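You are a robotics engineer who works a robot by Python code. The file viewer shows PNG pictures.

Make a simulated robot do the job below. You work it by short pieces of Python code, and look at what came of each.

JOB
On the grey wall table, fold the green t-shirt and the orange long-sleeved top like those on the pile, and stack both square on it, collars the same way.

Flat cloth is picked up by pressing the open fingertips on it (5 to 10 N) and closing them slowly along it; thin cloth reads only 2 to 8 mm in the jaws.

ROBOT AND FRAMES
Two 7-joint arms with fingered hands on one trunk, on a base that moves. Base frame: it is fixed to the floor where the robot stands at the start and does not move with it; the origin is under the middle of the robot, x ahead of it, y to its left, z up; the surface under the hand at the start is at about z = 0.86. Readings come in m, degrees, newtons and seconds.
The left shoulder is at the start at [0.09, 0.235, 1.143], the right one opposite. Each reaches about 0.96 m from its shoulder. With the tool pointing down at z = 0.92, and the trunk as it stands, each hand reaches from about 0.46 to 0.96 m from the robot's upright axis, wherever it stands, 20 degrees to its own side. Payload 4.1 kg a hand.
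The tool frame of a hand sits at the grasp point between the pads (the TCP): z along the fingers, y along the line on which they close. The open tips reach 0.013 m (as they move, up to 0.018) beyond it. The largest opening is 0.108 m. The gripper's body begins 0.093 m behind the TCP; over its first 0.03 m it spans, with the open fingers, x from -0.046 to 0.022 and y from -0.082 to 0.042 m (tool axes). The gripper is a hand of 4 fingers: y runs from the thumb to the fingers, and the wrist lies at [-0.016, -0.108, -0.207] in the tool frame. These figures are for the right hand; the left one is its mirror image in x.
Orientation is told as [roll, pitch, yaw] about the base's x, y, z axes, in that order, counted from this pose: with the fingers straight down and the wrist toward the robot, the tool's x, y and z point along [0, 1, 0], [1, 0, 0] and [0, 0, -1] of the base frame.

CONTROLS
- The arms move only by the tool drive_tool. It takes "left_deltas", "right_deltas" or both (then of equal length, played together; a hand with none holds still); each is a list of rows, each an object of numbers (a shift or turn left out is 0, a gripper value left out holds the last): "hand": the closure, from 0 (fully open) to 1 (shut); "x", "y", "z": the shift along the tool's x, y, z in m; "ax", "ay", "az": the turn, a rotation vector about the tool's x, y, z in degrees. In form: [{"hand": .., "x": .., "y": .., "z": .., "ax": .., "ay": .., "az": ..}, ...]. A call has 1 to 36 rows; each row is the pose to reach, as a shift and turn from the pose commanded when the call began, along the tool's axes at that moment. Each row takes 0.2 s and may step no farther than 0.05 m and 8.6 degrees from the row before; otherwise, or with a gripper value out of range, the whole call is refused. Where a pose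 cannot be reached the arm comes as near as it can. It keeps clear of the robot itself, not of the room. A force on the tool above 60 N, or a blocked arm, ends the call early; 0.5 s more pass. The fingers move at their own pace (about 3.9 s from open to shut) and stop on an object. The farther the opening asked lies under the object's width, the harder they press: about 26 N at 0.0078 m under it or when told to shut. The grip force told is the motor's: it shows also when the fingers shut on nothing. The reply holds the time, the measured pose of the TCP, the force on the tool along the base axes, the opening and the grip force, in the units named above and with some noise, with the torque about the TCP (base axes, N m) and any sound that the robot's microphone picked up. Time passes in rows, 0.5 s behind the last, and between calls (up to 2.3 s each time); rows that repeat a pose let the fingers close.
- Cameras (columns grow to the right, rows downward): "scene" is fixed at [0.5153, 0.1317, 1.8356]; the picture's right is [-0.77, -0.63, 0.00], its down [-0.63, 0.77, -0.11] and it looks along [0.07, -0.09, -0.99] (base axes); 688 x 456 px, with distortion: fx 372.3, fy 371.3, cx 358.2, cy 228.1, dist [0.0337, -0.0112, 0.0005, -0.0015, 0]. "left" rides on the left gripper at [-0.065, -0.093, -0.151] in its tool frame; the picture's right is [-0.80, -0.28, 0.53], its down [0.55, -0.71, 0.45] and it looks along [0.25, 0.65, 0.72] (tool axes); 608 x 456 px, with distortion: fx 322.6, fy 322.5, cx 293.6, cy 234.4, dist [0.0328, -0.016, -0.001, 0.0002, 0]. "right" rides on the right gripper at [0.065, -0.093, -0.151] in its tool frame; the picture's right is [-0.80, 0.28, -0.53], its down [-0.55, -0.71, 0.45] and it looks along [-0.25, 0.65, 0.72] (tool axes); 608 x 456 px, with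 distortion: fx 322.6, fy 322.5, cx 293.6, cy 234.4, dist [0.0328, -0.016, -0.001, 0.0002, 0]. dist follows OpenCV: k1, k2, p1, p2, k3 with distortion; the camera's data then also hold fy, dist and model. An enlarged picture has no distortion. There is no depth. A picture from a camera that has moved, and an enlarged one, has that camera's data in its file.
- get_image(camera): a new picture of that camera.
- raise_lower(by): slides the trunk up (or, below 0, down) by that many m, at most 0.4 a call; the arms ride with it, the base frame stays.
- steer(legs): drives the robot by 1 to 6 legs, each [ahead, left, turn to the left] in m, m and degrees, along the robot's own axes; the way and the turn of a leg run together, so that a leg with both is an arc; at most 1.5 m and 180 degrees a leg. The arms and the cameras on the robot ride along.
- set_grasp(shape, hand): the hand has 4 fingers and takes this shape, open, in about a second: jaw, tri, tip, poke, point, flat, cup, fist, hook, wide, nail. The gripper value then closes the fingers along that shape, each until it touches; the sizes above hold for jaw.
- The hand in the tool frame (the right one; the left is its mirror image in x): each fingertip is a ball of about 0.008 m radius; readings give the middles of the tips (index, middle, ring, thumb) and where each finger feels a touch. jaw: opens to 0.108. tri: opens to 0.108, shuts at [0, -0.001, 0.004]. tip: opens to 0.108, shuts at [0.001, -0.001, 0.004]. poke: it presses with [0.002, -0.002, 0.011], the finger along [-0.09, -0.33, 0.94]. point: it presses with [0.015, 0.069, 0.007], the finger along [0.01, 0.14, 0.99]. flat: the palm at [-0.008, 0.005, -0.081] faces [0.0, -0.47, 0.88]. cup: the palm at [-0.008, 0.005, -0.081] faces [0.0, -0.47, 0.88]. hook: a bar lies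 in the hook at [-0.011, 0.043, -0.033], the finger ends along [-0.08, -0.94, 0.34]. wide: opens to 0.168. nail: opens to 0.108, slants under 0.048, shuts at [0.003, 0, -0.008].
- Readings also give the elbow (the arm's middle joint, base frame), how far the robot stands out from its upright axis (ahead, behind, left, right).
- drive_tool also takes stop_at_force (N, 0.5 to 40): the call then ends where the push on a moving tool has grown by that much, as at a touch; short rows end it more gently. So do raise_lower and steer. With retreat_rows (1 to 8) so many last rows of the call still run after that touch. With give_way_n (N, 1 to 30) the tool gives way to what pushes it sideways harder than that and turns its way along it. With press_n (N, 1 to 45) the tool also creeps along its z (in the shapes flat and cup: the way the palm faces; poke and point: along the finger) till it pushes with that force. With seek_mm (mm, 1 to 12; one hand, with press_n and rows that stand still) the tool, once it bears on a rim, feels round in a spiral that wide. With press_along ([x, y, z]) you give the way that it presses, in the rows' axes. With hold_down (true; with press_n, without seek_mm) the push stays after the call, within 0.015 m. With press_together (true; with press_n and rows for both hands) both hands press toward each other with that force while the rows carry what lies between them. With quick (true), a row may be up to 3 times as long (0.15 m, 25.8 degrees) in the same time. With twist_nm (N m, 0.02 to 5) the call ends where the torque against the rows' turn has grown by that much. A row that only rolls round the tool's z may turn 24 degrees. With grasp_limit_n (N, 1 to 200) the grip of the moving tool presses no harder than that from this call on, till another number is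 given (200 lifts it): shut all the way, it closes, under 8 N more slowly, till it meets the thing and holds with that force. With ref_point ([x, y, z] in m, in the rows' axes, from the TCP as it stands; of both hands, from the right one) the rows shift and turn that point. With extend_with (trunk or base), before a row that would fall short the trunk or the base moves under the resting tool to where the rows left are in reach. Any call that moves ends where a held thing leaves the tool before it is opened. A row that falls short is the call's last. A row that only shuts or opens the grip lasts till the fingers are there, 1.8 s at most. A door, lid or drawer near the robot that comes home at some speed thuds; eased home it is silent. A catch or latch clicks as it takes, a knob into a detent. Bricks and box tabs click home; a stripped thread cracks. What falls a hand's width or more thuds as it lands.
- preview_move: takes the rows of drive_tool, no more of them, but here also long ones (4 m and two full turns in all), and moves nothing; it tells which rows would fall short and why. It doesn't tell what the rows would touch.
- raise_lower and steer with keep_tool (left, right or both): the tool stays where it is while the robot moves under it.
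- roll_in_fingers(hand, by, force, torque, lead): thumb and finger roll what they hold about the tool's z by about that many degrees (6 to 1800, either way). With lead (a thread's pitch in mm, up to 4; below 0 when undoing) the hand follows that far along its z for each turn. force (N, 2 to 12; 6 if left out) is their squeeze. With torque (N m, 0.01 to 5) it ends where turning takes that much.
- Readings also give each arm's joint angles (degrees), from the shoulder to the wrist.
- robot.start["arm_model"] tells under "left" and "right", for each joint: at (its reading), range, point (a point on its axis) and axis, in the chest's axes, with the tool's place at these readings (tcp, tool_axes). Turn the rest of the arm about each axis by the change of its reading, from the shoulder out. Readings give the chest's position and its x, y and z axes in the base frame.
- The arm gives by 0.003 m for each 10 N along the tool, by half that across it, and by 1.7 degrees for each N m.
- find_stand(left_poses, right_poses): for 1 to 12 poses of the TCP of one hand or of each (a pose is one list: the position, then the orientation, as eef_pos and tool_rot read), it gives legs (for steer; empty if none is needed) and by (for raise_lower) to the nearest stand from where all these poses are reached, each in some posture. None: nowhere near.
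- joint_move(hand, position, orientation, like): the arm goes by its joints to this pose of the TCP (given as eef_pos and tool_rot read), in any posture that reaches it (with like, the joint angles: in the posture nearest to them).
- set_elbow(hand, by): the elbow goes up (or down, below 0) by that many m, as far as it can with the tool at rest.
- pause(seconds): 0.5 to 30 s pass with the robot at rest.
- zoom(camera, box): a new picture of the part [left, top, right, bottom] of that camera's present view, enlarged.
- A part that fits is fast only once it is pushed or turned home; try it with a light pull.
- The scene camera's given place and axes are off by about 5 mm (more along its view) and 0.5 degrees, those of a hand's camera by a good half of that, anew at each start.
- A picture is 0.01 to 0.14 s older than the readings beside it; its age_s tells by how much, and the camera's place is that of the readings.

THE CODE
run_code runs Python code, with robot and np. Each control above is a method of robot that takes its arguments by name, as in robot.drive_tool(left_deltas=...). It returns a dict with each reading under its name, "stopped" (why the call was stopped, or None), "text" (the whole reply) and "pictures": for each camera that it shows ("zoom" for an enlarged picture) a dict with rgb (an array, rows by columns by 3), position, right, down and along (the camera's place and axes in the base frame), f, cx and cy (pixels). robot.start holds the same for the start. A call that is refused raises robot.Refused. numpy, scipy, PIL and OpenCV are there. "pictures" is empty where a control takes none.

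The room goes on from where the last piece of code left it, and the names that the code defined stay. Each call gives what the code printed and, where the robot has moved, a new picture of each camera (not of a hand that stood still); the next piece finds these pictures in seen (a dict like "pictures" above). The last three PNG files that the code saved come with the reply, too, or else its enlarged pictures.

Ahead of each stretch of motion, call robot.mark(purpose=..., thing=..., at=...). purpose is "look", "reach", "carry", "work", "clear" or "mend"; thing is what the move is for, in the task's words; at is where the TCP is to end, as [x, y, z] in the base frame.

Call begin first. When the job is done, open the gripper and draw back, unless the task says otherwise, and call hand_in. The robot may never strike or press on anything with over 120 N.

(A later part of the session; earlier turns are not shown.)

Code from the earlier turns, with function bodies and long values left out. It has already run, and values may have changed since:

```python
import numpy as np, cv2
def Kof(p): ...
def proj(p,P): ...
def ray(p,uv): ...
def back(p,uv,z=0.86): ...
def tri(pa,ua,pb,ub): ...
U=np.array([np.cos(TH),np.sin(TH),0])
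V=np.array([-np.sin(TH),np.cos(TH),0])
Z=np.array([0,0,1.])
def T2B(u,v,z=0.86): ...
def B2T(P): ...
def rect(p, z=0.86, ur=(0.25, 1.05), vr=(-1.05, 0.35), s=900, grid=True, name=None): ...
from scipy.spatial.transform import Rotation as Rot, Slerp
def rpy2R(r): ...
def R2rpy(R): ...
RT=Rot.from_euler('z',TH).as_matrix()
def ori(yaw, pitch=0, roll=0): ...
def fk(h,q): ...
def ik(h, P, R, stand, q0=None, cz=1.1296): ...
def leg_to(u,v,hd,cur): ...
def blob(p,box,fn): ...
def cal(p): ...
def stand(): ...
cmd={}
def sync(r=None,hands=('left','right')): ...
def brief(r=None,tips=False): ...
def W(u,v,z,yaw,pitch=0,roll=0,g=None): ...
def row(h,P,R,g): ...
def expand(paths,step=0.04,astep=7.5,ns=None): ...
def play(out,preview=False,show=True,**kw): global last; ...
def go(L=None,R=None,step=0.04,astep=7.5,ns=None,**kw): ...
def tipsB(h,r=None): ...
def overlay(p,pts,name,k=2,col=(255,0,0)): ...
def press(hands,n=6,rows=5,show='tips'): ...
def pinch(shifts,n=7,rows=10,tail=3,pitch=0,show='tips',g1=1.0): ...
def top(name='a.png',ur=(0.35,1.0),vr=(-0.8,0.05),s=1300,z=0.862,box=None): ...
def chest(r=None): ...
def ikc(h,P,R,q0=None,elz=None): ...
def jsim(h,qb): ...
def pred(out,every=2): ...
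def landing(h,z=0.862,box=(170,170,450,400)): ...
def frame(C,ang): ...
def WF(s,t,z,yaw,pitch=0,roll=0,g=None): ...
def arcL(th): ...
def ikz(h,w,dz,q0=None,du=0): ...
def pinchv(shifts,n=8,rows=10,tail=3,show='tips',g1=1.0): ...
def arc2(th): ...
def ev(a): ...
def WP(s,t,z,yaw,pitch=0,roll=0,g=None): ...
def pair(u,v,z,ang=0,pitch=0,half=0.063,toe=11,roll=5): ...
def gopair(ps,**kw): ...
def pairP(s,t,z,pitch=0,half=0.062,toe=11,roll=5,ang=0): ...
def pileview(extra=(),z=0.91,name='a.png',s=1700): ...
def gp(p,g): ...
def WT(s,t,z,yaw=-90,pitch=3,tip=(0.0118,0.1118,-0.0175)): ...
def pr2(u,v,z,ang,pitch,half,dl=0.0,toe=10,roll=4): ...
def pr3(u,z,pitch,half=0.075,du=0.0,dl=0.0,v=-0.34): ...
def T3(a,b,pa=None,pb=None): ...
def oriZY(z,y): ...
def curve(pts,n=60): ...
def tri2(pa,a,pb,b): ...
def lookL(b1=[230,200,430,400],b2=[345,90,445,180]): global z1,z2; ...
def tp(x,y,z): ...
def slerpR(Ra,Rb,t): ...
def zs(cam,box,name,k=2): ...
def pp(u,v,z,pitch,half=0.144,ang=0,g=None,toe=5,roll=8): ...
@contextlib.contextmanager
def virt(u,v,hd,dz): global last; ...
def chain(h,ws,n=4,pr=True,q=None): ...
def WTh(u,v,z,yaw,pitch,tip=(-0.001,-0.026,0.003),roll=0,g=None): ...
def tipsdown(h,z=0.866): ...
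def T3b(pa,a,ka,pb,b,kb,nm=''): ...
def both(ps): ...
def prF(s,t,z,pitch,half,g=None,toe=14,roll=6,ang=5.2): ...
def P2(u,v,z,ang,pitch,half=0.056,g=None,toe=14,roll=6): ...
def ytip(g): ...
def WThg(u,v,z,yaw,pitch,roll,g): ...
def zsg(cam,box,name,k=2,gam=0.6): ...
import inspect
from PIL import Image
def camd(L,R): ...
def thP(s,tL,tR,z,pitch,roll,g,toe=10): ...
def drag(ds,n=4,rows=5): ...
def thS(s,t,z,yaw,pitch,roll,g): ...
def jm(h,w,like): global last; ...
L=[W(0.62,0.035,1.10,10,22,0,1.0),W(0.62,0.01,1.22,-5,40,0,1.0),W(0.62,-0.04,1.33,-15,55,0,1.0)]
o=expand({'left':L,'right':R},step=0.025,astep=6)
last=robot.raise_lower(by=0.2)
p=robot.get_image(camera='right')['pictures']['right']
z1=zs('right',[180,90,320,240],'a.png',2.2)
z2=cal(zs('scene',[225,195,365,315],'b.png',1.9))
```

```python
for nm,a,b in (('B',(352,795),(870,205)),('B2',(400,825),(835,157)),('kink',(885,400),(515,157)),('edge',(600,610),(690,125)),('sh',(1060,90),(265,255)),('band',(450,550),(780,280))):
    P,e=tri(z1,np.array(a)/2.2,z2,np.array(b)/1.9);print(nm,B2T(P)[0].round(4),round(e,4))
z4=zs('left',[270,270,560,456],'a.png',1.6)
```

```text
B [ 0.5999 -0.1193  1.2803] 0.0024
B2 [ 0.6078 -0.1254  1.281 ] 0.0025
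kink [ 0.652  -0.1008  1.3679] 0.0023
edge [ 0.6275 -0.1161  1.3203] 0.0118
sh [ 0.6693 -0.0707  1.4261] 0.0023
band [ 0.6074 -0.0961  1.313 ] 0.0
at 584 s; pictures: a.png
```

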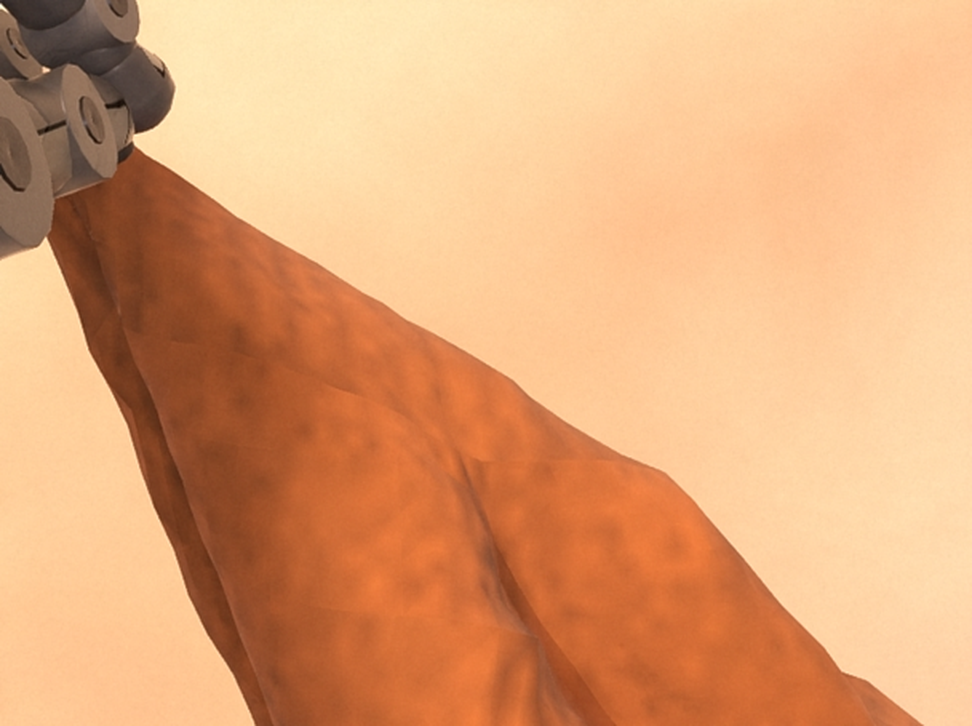

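```python
def vec(t): return t[0]*U+t[1]*V+t[2]*Z
def Rzy(z,y):
    z=vec(z);z/=np.linalg.norm(z);y=vec(y);y=y-z*(y@z);y/=np.linalg.norm(y);return np.stack([np.cross(y,z),y,z],1)
Bp=T2B(0.603,-0.122,1.2805)
for zz in ((0.0,0.95,0.2),(0.15,0.9,0.35),(0.2,0.95,0.0)):
    Rg=Rzy(zz,(0.88,0.05,-0.42))
    Pg=Bp+0.013*vec((0.45,0.1,0.88))+0.014*vec((0,0.97,0.25))
    pre=(Pg-0.06*Rg[:,2],Rg,0.55)
    print(zz);chain('right',[pre,(Pg,Rg,0.55)],n=8)
```

```text
(0.0, 0.95, 0.2)
right [ 0.609 -0.166  1.283] [ 29.  41. -26. 120.  65. -32. 111.] 0.0 0.0 [ 0.25 -0.56  1.14]
right [ 0.609 -0.107  1.295] [ 32.  32. -28. 120.  53. -38. 118.] 0.0 0.0 [ 0.27 -0.51  1.12]
(0.15, 0.9, 0.35)
right [ 0.6   -0.162  1.274] [ 19.  22. -17. 124.  49. -40. 115.] 0.0 0.0 [ 0.2  -0.47  1.05]
right [ 0.609 -0.107  1.295] [ 23.  14. -19. 122.  39. -44. 119.] 0.0 0.0 [ 0.23 -0.41  1.05]
(0.2, 0.95, 0.0)
right [ 0.596 -0.166  1.295] [ 28.  28. -18. 130.  39. -62. 122.] 0.0 0.0 [ 0.25 -0.49  1.09]
right [ 0.609 -0.107  1.295] [ 32.  21. -23. 126.  31. -64. 124.] 0.0 0.0 [ 0.28 -0.44  1.09]
at 584 s; pictures: none, as the robot has not moved
```

```python
Rg=Rzy((0.05,0.95,0.15),(0.88,0.0,-0.42))
pre=(Pg-0.055*Rg[:,2],Rg,0.5)
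robot.mark(purpose='reach',thing='orange long-sleeved top',at=Pg.tolist())
o=expand({'right':[pre]},step=0.03,astep=7.5);pred(o,4);play(o,show='tips')
z5=zs('right',[180,150,400,400],'a.png',2.2);z6=cal(zs('scene',[255,165,385,275],'b.png',1.9))
```

```text
right 0 [ 0.583 -0.263  1.299] [ 41.  72. -33. 127.  79. -26.  15.] 0.0 [ 0.23 -0.68  1.32]
right 4 [ 0.589 -0.236  1.296] [ 39.  65. -31. 124.  78. -28.  39.] 0.0 [ 0.24 -0.66  1.28]
right 8 [ 0.595 -0.209  1.292] [ 35.  56. -28. 122.  73. -31.  66.] 0.0 [ 0.25 -0.63  1.23]
right 12 [ 0.601 -0.182  1.289] [ 31.  45. -24. 122.  64. -37.  94.] 0.0 [ 0.25 -0.58  1.16]
right 15 [ 0.606 -0.161  1.287] [ 28.  35. -21. 123.  56. -42. 114.] 0.0 [ 0.25 -0.53  1.12]
t 587.6 stopped: None
left uvz [ 0.6202 -0.0383  1.527 ] rpy [ -0.4 -54.8 -14.5] F [-1.8 -0.7 -3.1] w 0.0 gf 25.7 q [99, 66, -80, 130, 13, -70, 100] el [0.34 0.37 1.53]
   tips [[-0.0102, 0.0081, 0.0057], [0.0106, 0.0077, 0.0043], [0.0282, 0.0006, 0.0003], [-0.0043, 0.004, -0.0018]] {}
right uvz [ 0.6052 -0.1607  1.2876] rpy [99.7 25.3  1.4] F [ 1.1 -3.7  2.2] w 0.0533 gf 0.0 q [28, 37, -22, 124, 56, -41, 116] el [ 0.24 -0.54  1.12]
   tips [[0.0089, 0.0344, 0.0042], [-0.0096, 0.0344, 0.0036], [-0.0282, 0.0349, -0.0002], [-0.0036, -0.0349, 0.003]] {}
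["right joints allow a turn about the tool's z of: [140.0, -360.0]"]
at 588 s; pictures: scene, right, a.png, b.png
```

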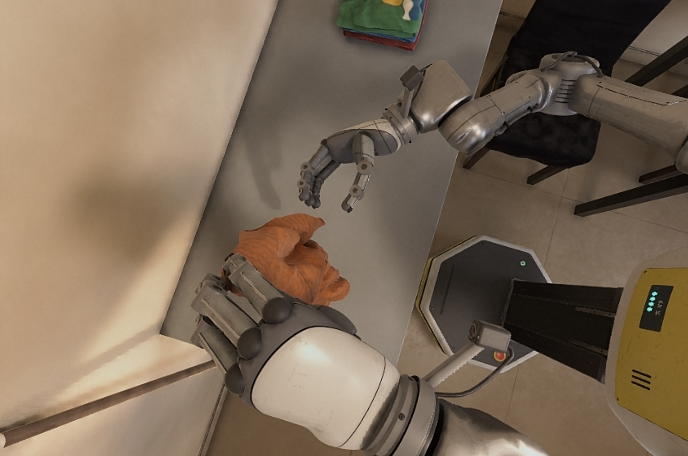

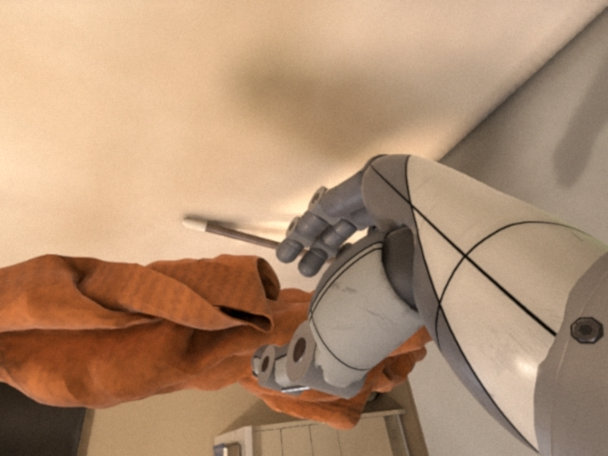

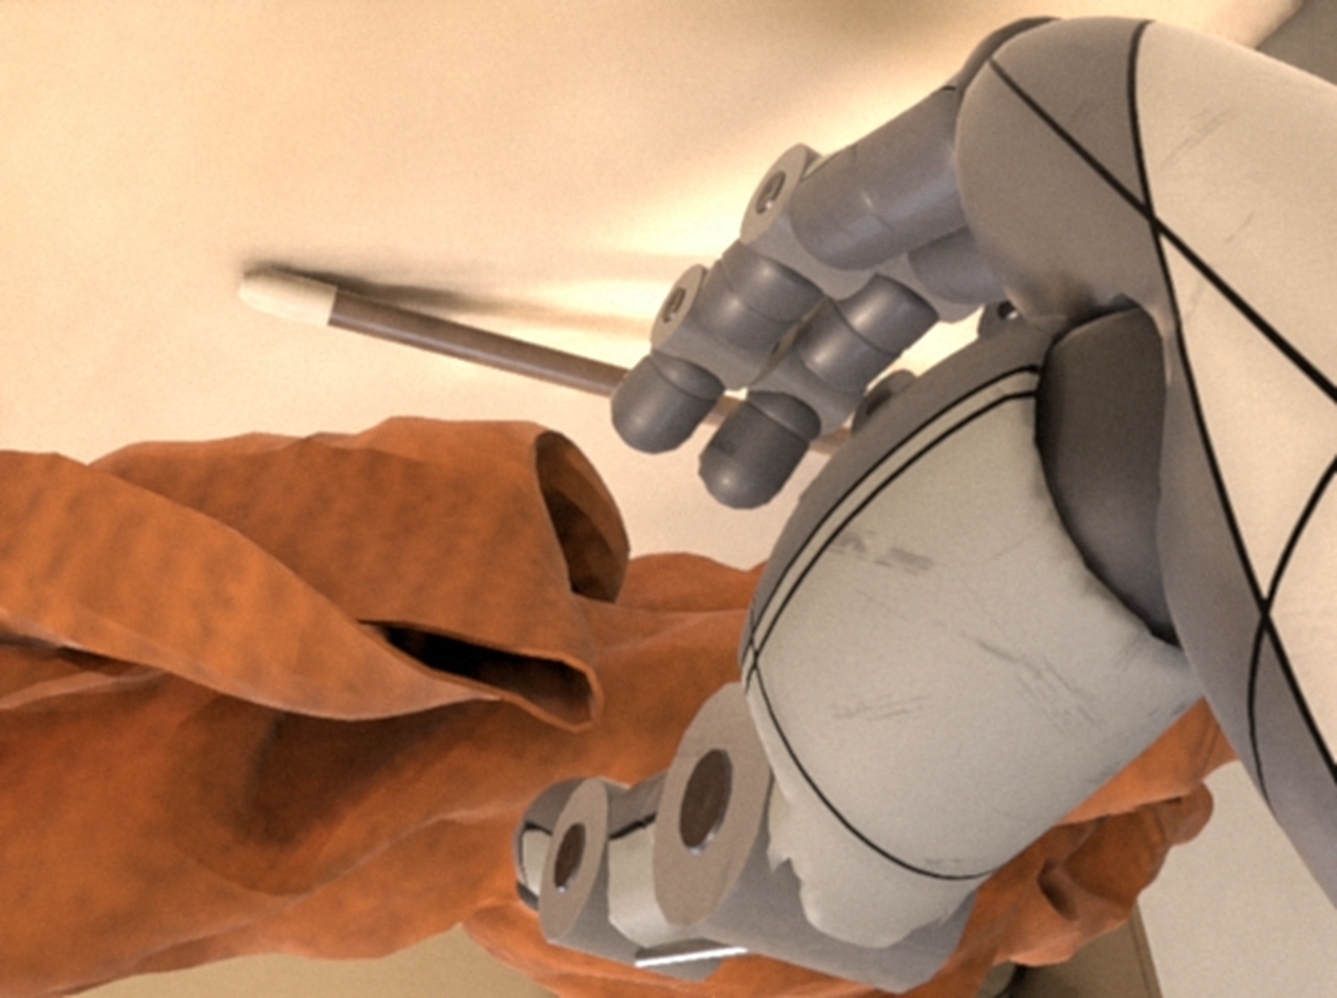

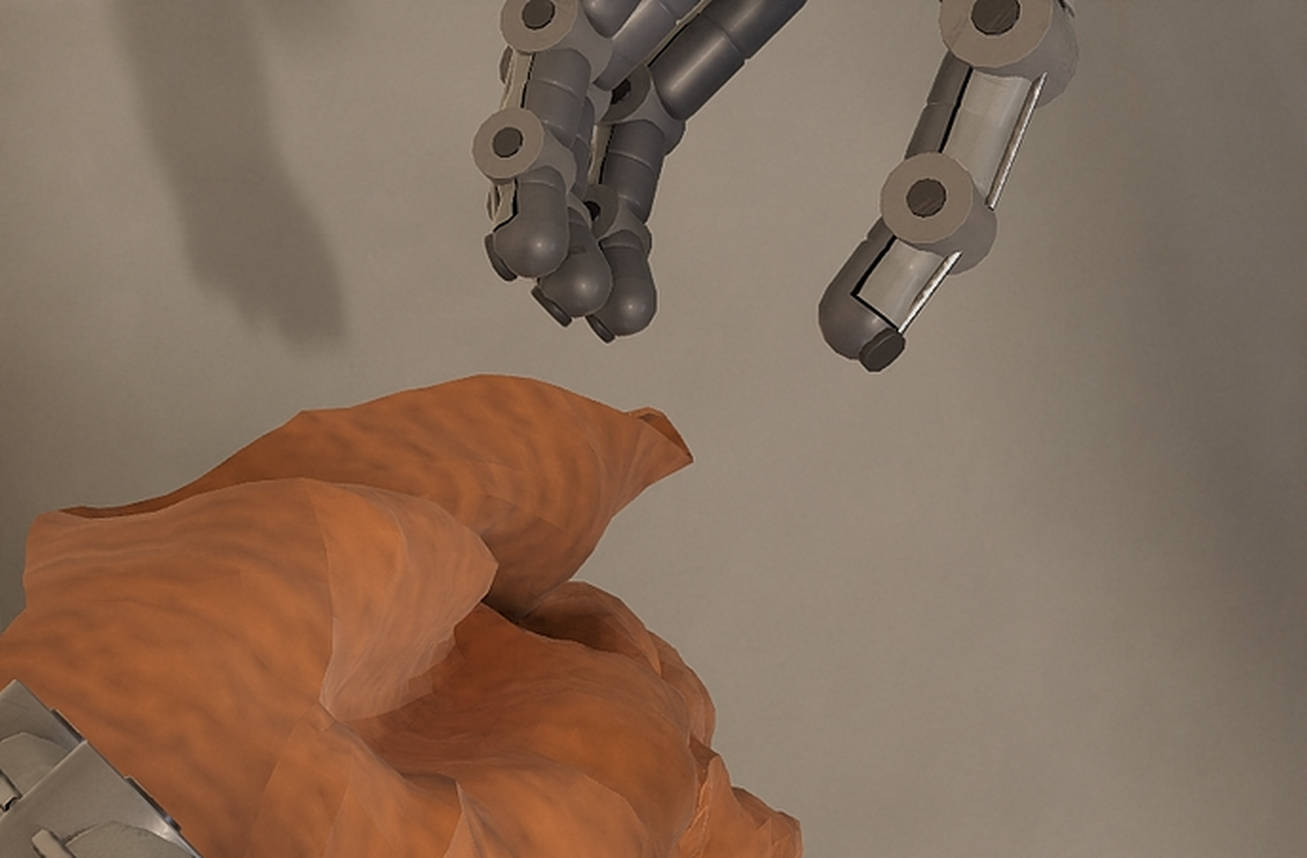

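```python
pts={}
for nm,a,b in (('Btip',(352,795),(583,728)),('Blow',(405,828),(603,695)),('slit top',(570,632),(362,622)),('fold mid',(470,838),(572,595)),('lobe end',(630,872),(540,432)),('bump',(748,628),(385,418)),('band',(450,550),(330,718))):
    P,e=tri(z1,np.array(a)/2.2,z5,np.array(b)/2.2);pts[nm]=P;print(nm,B2T(P)[0].round(4),round(e,4),'tool',(cmd['right'][1].T@(P-cmd['right'][0])).round(3))
P,e=tri(z6,np.array((690,458))/1.9,z5,np.array((583,728))/2.2);print(B2T(P)[0].round(4),e)
```

```text
Btip [ 0.5991 -0.121   1.2837] 0.0055 tool [-0.012 -0.004  0.039]
Blow [ 0.6007 -0.1333  1.2855] 0.0038 tool [-0.008 -0.004  0.027]
slit top [ 0.6174 -0.1163  1.3184] 0.0072 tool [ 0.026 -0.002  0.05 ]
fold mid [ 0.6248 -0.1145  1.2821] 0.0045 tool [-0.004  0.02   0.046]
lobe end [ 0.6619 -0.1059  1.2842] 0.003 tool [0.012 0.053 0.057]
bump [ 0.6632 -0.0977  1.3205] 0.0117 tool [0.044 0.039 0.071]
band [ 0.6077 -0.095   1.3179] 0.0101 tool [ 0.018 -0.01   0.07 ]
[ 0.5994 -0.1177  1.2854] 6.111034641042773e-05
at 588 s; pictures: none, as the robot has not moved
```

```python
P0,R0=cmd['right']
R1=R0@Rot.from_euler('x',-33,degrees=True).as_matrix()
Pg=P0+R0@np.array([0.003,-0.001,0.046])
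Rp=[(Pg-0.028*R1[:,2],R1,0.66),(Pg,R1,0.68)]
o=expand({'right':Rp},step=0.008,astep=7);pred(o,4);play(o,show='tips')
z5=zs('right',[180,180,400,400],'a.png',1.8);z6=cal(zs('scene',[275,180,365,260],'b.png',1.5))
```

```text
right 0 [ 0.604 -0.157  1.289] [ 27.  32. -22. 126.  43. -49. 123.] 0.0 [ 0.24 -0.52  1.1 ]
right 4 [ 0.594 -0.14   1.3  ] [ 33.  20. -31. 133.   6. -83. 141.] 0.0 [ 0.28 -0.43  1.09]
right 8 [ 0.609 -0.117  1.297] [ 35.  18. -33. 129.   4. -82. 142.] 0.0 [ 0.29 -0.41  1.09]
t 590.7 stopped: None
left uvz [ 0.6201 -0.0374  1.5267] rpy [ -0.5 -54.9 -14.5] F [-1.3  0.1 -1.9] w 0.0 gf 26.2 q [99, 66, -80, 130, 13, -70, 100] el [0.34 0.37 1.53]
   tips [[-0.0102, 0.0081, 0.0057], [0.0106, 0.0077, 0.0043], [0.0282, 0.0006, 0.0003], [-0.0043, 0.004, -0.0018]] {}
right uvz [ 0.6073 -0.1162  1.2976] rpy [ 83.5  25.9 -35. ] F [ 1.8 -3.9  2.6] w 0.0351 gf 0.0 q [34, 18, -33, 130, 4, -82, 142] el [ 0.29 -0.42  1.1 ]
   tips [[0.0088, 0.0252, 0.0043], [-0.0105, 0.025, 0.004], [-0.0263, 0.0252, 0.0006], [-0.0025, -0.0254, 0.0029]] {}
["right joints allow a turn about the tool's z of: [60.0, -360.0]"]
at 591 s; pictures: scene, right, a.png, b.png
```

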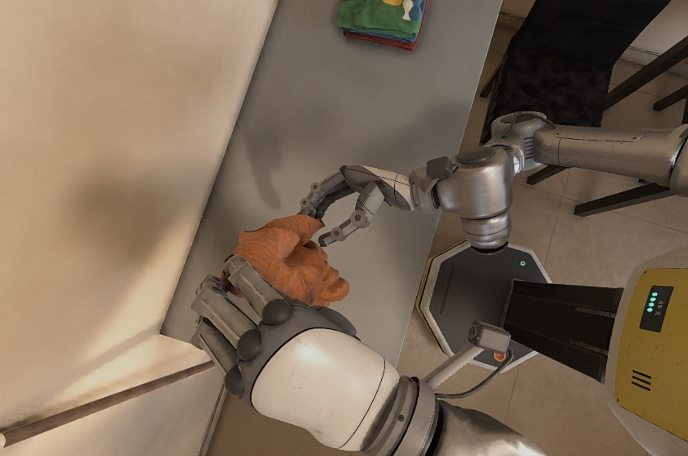

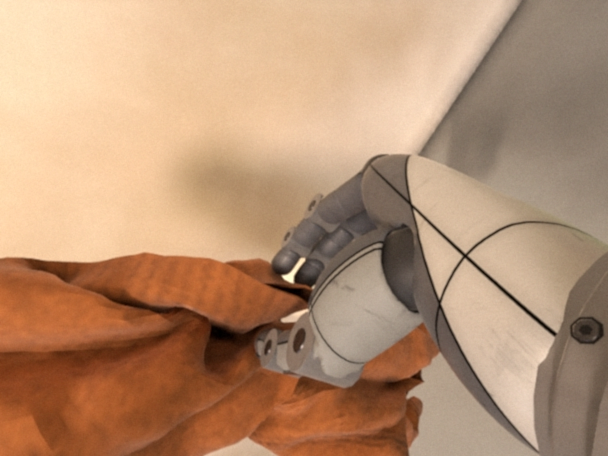

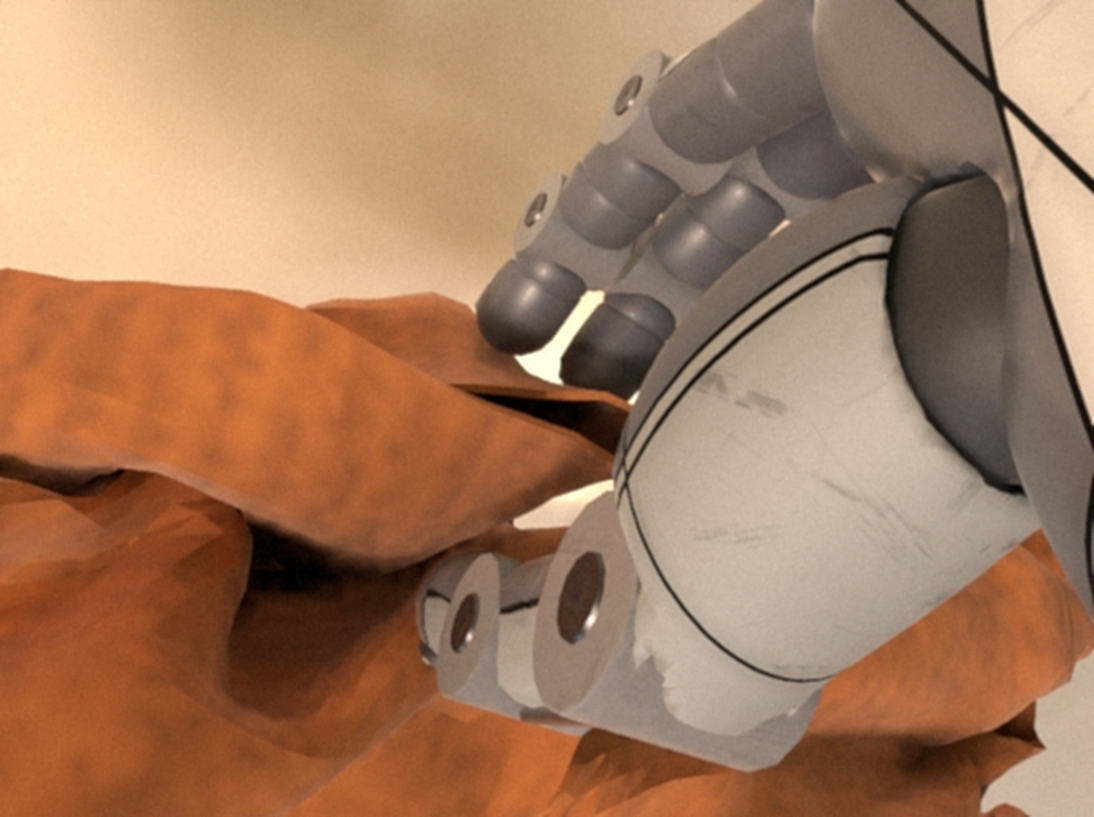

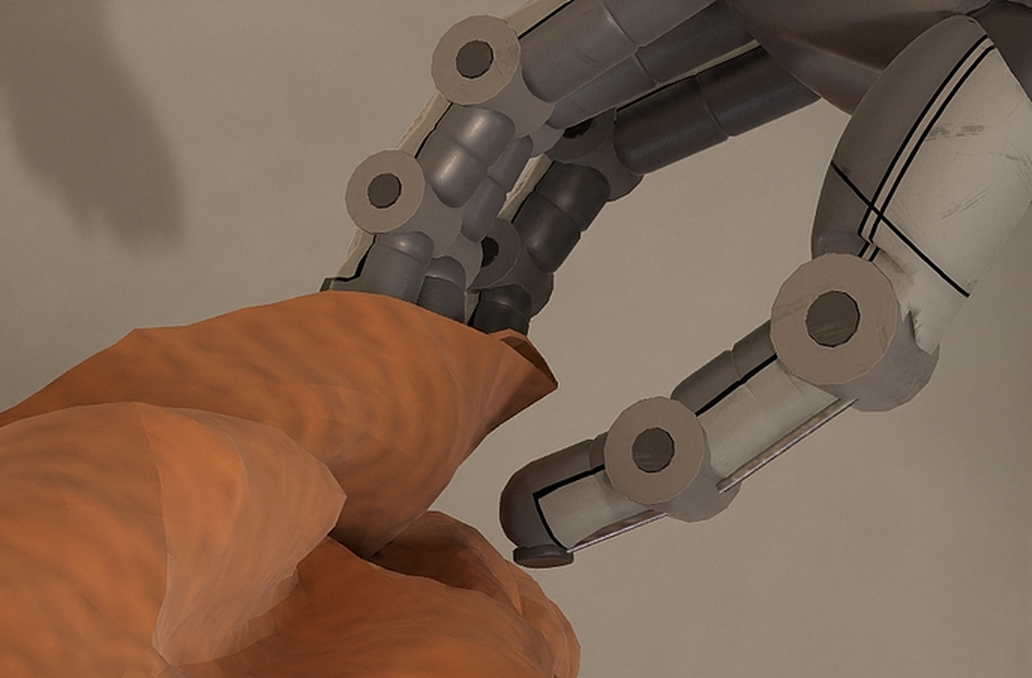

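```python
P0,R0=cmd['right']
rows=[(P0+R0@np.array([-0.002,0.005,0.004])*min(1,i/5),R0,0.68+0.32*i/7) for i in range(1,8)]
rows+=[rows[-1]]*3
play({'right':rows},show='tips')
z5=zs('right',[180,180,400,400],'a.png',1.6);z6=cal(zs('scene',[275,180,365,260],'b.png',1.5))
```

```text
t 593.7 stopped: None
left uvz [ 0.6201 -0.0373  1.5267] rpy [ -0.5 -54.9 -14.5] F [-1.4  0.1 -1.9] w 0.0 gf 25.7 q [99, 66, -80, 130, 13, -70, 100] el [0.34 0.37 1.53]
   tips [[-0.0102, 0.0081, 0.0057], [0.0106, 0.0077, 0.0043], [0.0282, 0.0006, 0.0003], [-0.0043, 0.004, -0.0018]] {}
right uvz [ 0.6121 -0.115   1.2933] rpy [ 83.5  25.9 -35. ] F [ 1.1 -4.1  3.4] w 0.0055 gf 26.3 q [34, 18, -33, 129, 3, -80, 142] el [ 0.29 -0.42  1.09]
   tips [[0.0028, 0.0118, 0.0043], [-0.01, 0.0071, 0.0031], [-0.0269, 0.0046, 0.0007], [0.0021, -0.0013, -0.0005]] {}
["right joints allow a turn about the tool's z of: [60.0, -360.0]"]
at 594 s; pictures: scene, right, a.png, b.png
```

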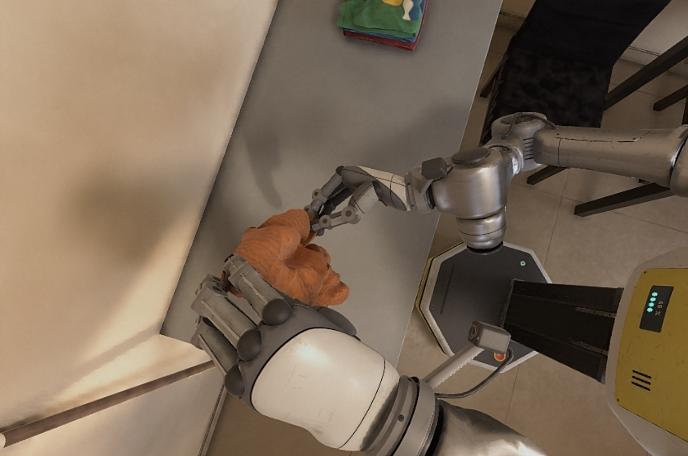

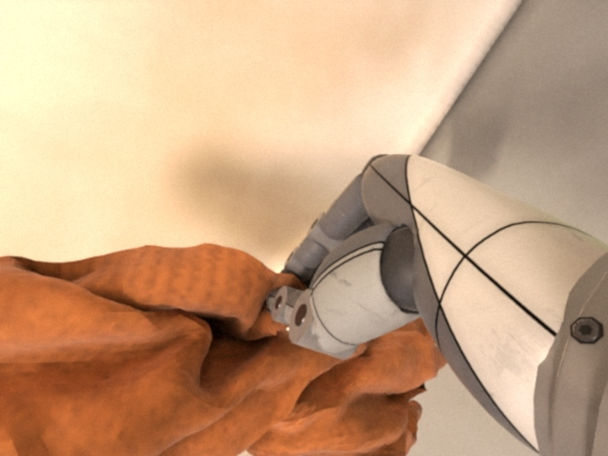

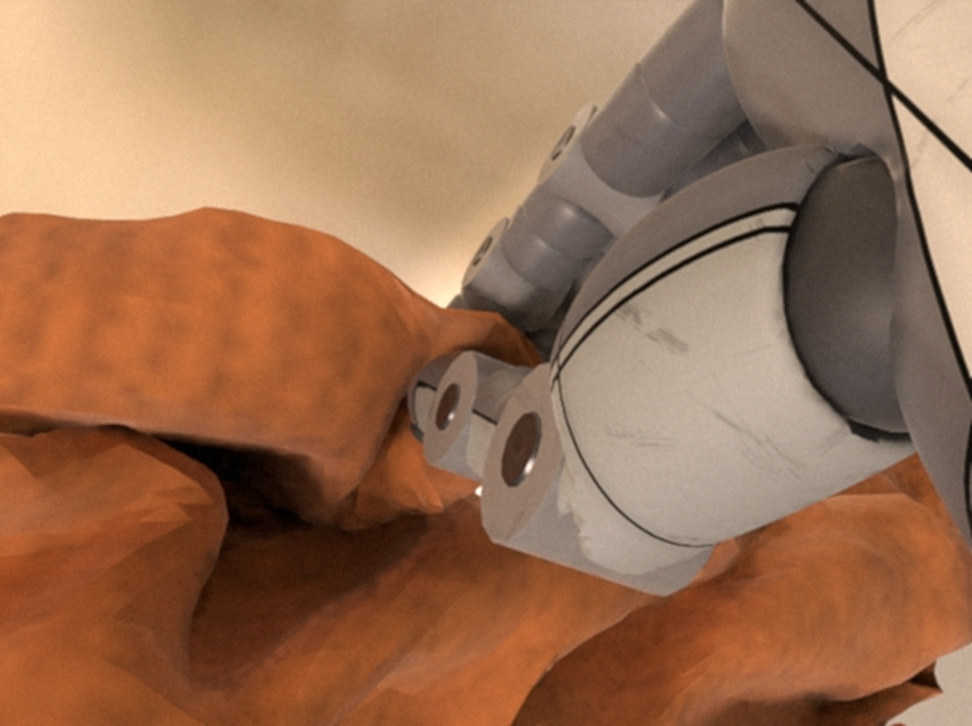

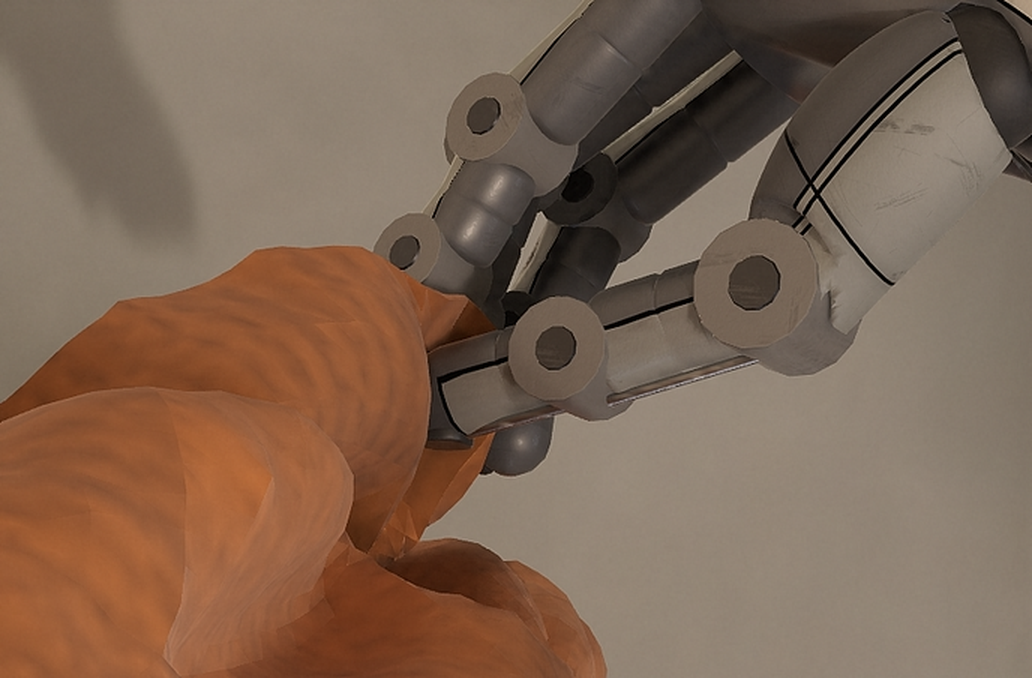

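```python
Lf=W(0.62,-0.04,1.50,-10,45,-15,1.0);Rf=W(0.62,-0.30,1.50,10,45,20,1.0)
P0,R0=cmd['right'];PL,RL=cmd['left']
L=[];Rr=[]
for t in (0.25,0.5,0.75,1.0):
    pl=PL+(Lf[0]-PL)*t;a=np.radians(18+(90-18)*t);r=0.246+0.014*t
    L.append((pl,slerpR(RL,Lf[1],t),1.0));Rr.append((pl-r*np.sin(a)*V-r*np.cos(a)*Z-0.008*(1-t)*U,slerpR(R0,Rf[1],t),1.0))
print([round(camd(a,b),3) for a,b in zip(L,Rr)])
o=expand({'left':L,'right':Rr},step=0.025,astep=6);pred(o,4);r=play(o,preview=True)
```

```text
[np.float64(0.249), np.float64(0.283), np.float64(0.314), np.float64(0.345)]
left 0 [ 0.621 -0.039  1.524] [101.  64. -82. 129.  15. -73.  96.] 0.0 [0.34 0.36 1.54]
left 4 [ 0.621 -0.039  1.518] [110.  57. -88. 128.  23. -86.  83.] 0.0 [0.36 0.31 1.58]
left 8 [ 0.62  -0.04   1.511] [116.  49. -94. 125.  28. -98.  73.] 0.0 [0.37 0.26 1.61]
left 12 [ 0.62  -0.04   1.505] [ 121.   41. -101.  120.   32. -107.   63.] 0.0 [0.38 0.2  1.62]
left 15 [ 0.62 -0.04  1.5 ] [ 123.   35. -107.  116.   35. -112.   56.] 0.0 [0.38 0.16 1.63]
right 0 [ 0.614 -0.133  1.299] [ 32.  21. -31. 129.   6. -74. 140.] 0.0 [ 0.28 -0.44  1.09]
right 4 [ 0.615 -0.201  1.329] [ 26.  33. -22. 129.  23. -49. 130.] 0.0 [ 0.24 -0.52  1.11]
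right 8 [ 0.617 -0.254  1.38 ] [ 27.  50. -21. 123.  42. -21. 122.] 0.0 [ 0.23 -0.61  1.18]
right 12 [ 0.619 -0.288  1.445] [ 31.  40.   2. 116.  94. -35.  70.] 0.0 [ 0.26 -0.57  1.16]
right 15 [ 0.62 -0.3   1.5 ] [ 39.  34.  11. 106. 110. -47.  53.] 0.0 [ 0.31 -0.53  1.17]
16 rows; every row is in reach
left fingertips at the last pose, as now bent (base frame): [[0.6, 0.201, 1.493], [0.593, 0.205, 1.513], [0.579, 0.204, 1.527], [0.593, 0.197, 1.499]]
right fingertips at the last pose, as now bent (base frame): [[0.693, -0.032, 1.508], [0.69, -0.032, 1.493], [0.69, -0.028, 1.477], [0.684, -0.043, 1.502]]
at 595 s; pictures: scene
```

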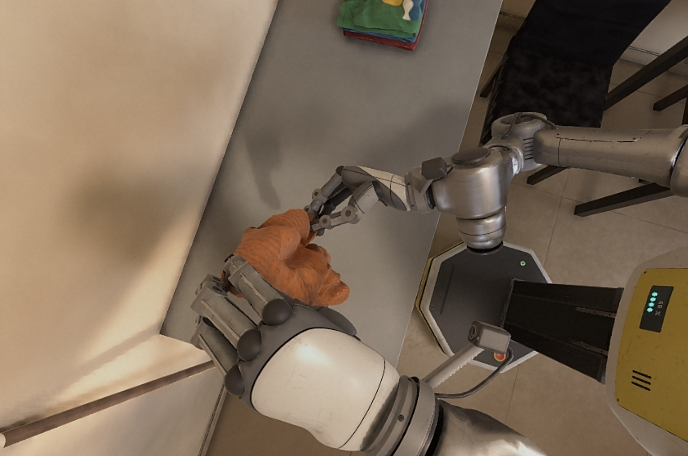

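```python
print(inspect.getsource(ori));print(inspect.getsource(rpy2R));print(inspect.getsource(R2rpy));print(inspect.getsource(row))
import types
names=set()
for k,f in list(globals().items()):
    if isinstance(f,types.FunctionType) and f.__globals__ is globals():
        def walk(co):
            import dis
            for ins in dis.get_instructions(co):
                if ins.opname=='LOAD_GLOBAL': names.add(ins.argval)
            for c_ in co.co_consts:
                if isinstance(c_,types.CodeType): walk(c_)
        walk(getattr(f,'__wrapped__',f).__code__)
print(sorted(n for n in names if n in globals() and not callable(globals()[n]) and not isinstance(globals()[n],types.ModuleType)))
```

```text
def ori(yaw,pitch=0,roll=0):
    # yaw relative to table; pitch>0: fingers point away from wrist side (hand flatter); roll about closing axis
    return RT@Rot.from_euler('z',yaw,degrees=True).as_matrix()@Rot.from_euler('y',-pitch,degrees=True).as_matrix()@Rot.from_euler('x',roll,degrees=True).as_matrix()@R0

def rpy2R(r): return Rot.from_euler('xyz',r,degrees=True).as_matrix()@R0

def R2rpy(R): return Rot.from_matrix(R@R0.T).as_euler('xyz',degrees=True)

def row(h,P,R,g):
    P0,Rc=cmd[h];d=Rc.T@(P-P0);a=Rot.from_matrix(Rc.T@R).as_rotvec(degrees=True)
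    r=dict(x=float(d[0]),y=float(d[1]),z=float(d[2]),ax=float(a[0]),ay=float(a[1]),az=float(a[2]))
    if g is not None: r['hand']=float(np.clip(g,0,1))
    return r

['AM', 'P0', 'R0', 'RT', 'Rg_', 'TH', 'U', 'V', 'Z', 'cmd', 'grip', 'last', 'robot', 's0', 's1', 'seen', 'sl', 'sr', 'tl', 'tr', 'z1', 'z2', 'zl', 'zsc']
at 595 s; pictures: none, as the robot has not moved
```

```python
_R00=np.array([[0,1,0],[1,0,0],[0,0,-1.]]).T
R0=_R00
def ori(yaw,pitch=0,roll=0): return RT@Rot.from_euler('z',yaw,degrees=True).as_matrix()@Rot.from_euler('y',-pitch,degrees=True).as_matrix()@Rot.from_euler('x',roll,degrees=True).as_matrix()@_R00
def rpy2R(r): return Rot.from_euler('xyz',r,degrees=True).as_matrix()@_R00
def R2rpy(R): return Rot.from_matrix(R@_R00.T).as_euler('xyz',degrees=True)
for h in cmd: print(R2rpy(cmd[h][1]).round(1),last[h+'_tool_rot'],cmd[h][0].round(3),last[h+'_eef_pos'])
Lf=W(0.62,-0.04,1.50,-10,45,-12,1.0);Rf=W(0.62,-0.30,1.50,10,45,20,1.0)
PR,RR=cmd['right'];PL,RL=cmd['left']
L=[];Rr=[]
for t in (0.25,0.5,0.75,1.0):
    pl=PL+(Lf[0]-PL)*t;a=np.radians(18+(90-18)*t);r=0.246+0.014*t
    L.append((pl,slerpR(RL,Lf[1],t),1.0));Rr.append((pl-r*np.sin(a)*V-r*np.cos(a)*Z-0.008*(1-t)*U,slerpR(RR,Rf[1],t),1.0))
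print([round(camd(a,b),3) for a,b in zip(L,Rr)])
o=expand({'left':L,'right':Rr},step=0.025,astep=6);pred(o,4);r=play(o,preview=True)
```

```text
[ -0.4 -54.8   7.8] [-0.5, -54.9, 7.9] [0.589 0.2   1.526] [0.5875, 0.2018, 1.5267]
[ 83.4  26.3 -13.1] [83.5, 25.9, -12.6] [0.611 0.127 1.293] [0.6097, 0.1269, 1.2933]
[np.float64(0.228), np.float64(0.25), np.float64(0.268), np.float64(0.282)]
left 0 [ 0.621 -0.039  1.524] [ 99.  65. -80. 129.  13. -69. 100.] 0.0 [0.34 0.37 1.53]
left 4 [ 0.621 -0.039  1.518] [ 98.  66. -79. 129.  16. -67. 100.] 0.0 [0.34 0.37 1.53]
left 8 [ 0.62  -0.04   1.511] [ 98.  66. -79. 129.  18. -65. 101.] 0.0 [0.33 0.38 1.53]
left 12 [ 0.62  -0.04   1.505] [ 98.  67. -78. 129.  21. -63. 101.] 0.0 [0.33 0.38 1.53]
left 15 [ 0.62 -0.04  1.5 ] [ 97.  67. -78. 129.  23. -61. 102.] 0.0 [0.33 0.38 1.53]
right 0 [ 0.614 -0.133  1.299] [ 35.  22. -33. 129.   5. -79. 138.] 0.0 [ 0.29 -0.44  1.1 ]
right 4 [ 0.615 -0.201  1.329] [ 37.  38. -30. 133.  14. -72. 122.] 0.0 [ 0.29 -0.54  1.16]
right 8 [ 0.617 -0.254  1.38 ] [ 40.  54. -27. 133.  23. -62. 106.] 0.0 [ 0.28 -0.61  1.24]
right 12 [ 0.619 -0.288  1.445] [ 48.  67. -28. 131.  32. -53.  88.] 0.0 [ 0.26 -0.65  1.33]
right 15 [ 0.62 -0.3   1.5 ] [ 57.  74. -30. 128.  41. -47.  71.] 0.0 [ 0.26 -0.66  1.39]
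16 rows; every row is in reach
left fingertips at the last pose, as now bent (base frame): [[0.598, 0.189, 1.505], [0.596, 0.211, 1.502], [0.586, 0.227, 1.497], [0.59, 0.196, 1.505]]
right fingertips at the last pose, as now bent (base frame): [[0.694, -0.032, 1.507], [0.698, -0.044, 1.5], [0.707, -0.057, 1.496], [0.683, -0.041, 1.5]]
at 595 s; pictures: scene
```

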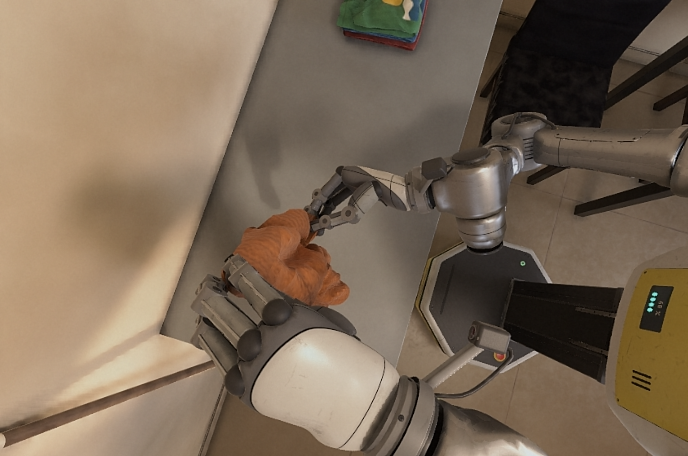

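```python
Lf=W(0.62,-0.04,1.50,-8,15,-10,1.0);Rf=W(0.62,-0.30,1.50,8,15,15,1.0)
L=[];Rr=[]
for t in (0.25,0.5,0.75,1.0):
    pl=PL+(Lf[0]-PL)*t;a=np.radians(18+(90-18)*t);r=0.246+0.014*t
    L.append((pl,slerpR(RL,Lf[1],t),1.0));Rr.append((pl-r*np.sin(a)*V-r*np.cos(a)*Z-0.008*(1-t)*U,slerpR(RR,Rf[1],t),1.0))
o=expand({'left':L,'right':Rr},step=0.025,astep=6);pred(o,5);r=play(o,preview=True)
if 'every row is in reach' in r['text']:
    robot.mark(purpose='work',thing='orange long-sleeved top',at=Rf[0].tolist());play(o,show='tips')
```

```text
left 0 [ 0.621 -0.039  1.524] [100.  65. -80. 129.  16. -69.  99.] 0.0 [0.34 0.37 1.53]
left 5 [ 0.62  -0.039  1.516] [104.  65. -78. 127.  36. -67.  95.] 0.0 [0.33 0.36 1.56]
left 10 [ 0.62  -0.04   1.508] [108.  65. -77. 122.  55. -66.  88.] 0.0 [0.33 0.35 1.58]
left 15 [ 0.62 -0.04  1.5 ] [110.  62. -75. 115.  73. -68.  81.] 0.0 [0.33 0.34 1.59]
right 0 [ 0.614 -0.133  1.299] [ 36.  22. -32. 129.   9. -80. 138.] 0.0 [ 0.3  -0.44  1.11]
right 5 [ 0.615 -0.215  1.341] [ 42.  43. -24. 131.  35. -79. 114.] 0.0 [ 0.31 -0.56  1.2 ]
right 10 [ 0.618 -0.274  1.412] [ 54.  55. -19. 126.  57. -82.  86.] 0.0 [ 0.32 -0.6   1.31]
right 15 [ 0.62 -0.3   1.5 ] [ 72.  59. -22. 115.  70. -90.  57.] 0.0 [ 0.35 -0.59  1.41]
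16 rows; every row is in reach
left fingertips at the last pose, as now bent (base frame): [[0.599, 0.19, 1.5], [0.595, 0.211, 1.496], [0.582, 0.226, 1.496], [0.592, 0.196, 1.504]]
right fingertips at the last pose, as now bent (base frame): [[0.696, -0.031, 1.5], [0.697, -0.046, 1.497], [0.704, -0.06, 1.494], [0.683, -0.041, 1.501]]
t 599.2 stopped: None
left uvz [ 0.6196 -0.0398  1.5006] rpy [ -9.9 -15.3  -8.3] F [-2.8 -0.2 -0.4] w 0.0 gf 26.1 q [112, 63, -77, 116, 73, -67, 81] el [0.32 0.34 1.59]
   tips [[-0.0102, 0.0081, 0.0057], [0.0107, 0.0062, 0.005], [0.0282, 0.0006, 0.0003], [-0.0043, 0.004, -0.0018]] {}
right uvz [ 0.6183 -0.2993  1.5009] rpy [ 14.9 -15.1   8. ] F [ 0.8 -1.7 -0.7] w 0.0038 gf 25.7 q [75, 63, -27, 116, 72, -86, 59] el [ 0.33 -0.6   1.43]
   tips [[0.0008, 0.0136, 0.0052], [-0.0113, 0.0056, 0.0035], [-0.0278, 0.0028, 0.0012], [0.0031, -0.001, 0.0003]] {}
["left joints allow a turn about the tool's z of: [150.0, -150.0]", "right joints allow a turn about the tool's z of: [160.0, -140.0]"]
at 599 s; pictures: scene, right, left
```

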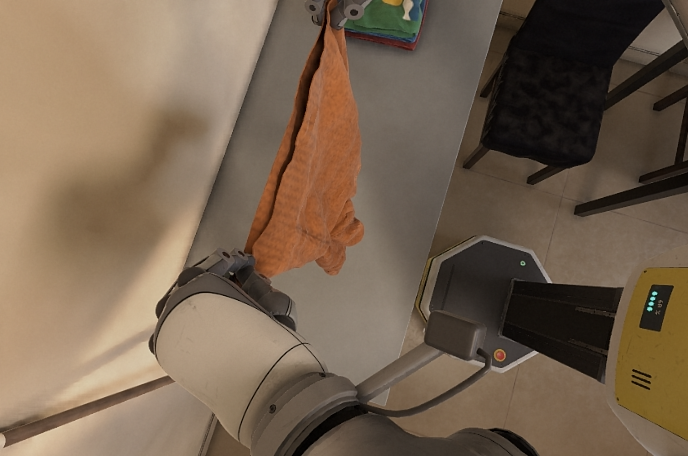

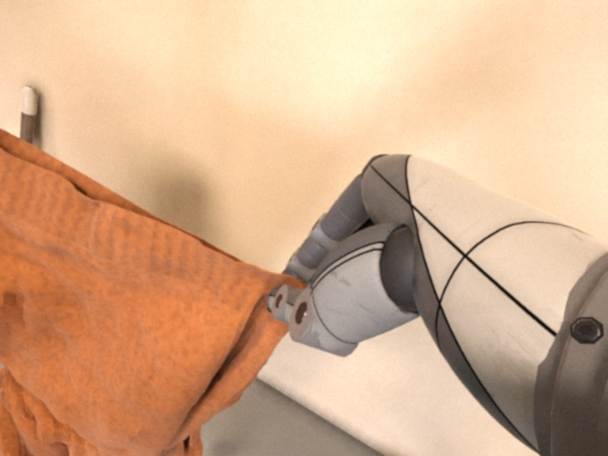

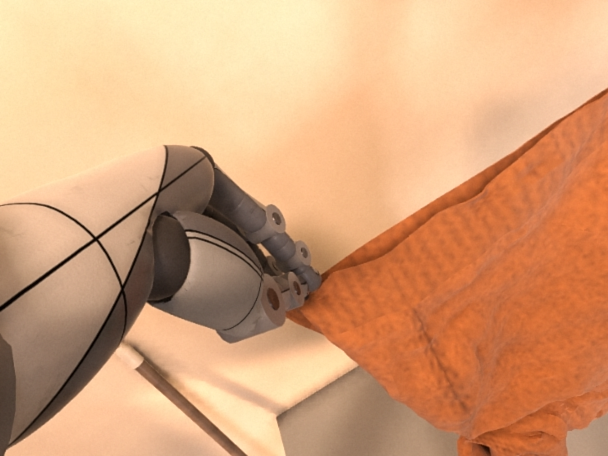

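```python
za=zs('scene',[230,20,400,290],'a.png',2.2);zb=zs('left',[300,200,608,456],'b.png',1.8);zc=zs('right',[0,220,300,456],'c.png',1.8)
```

```text
at 602 s; pictures: a.png, b.png, c.png
```

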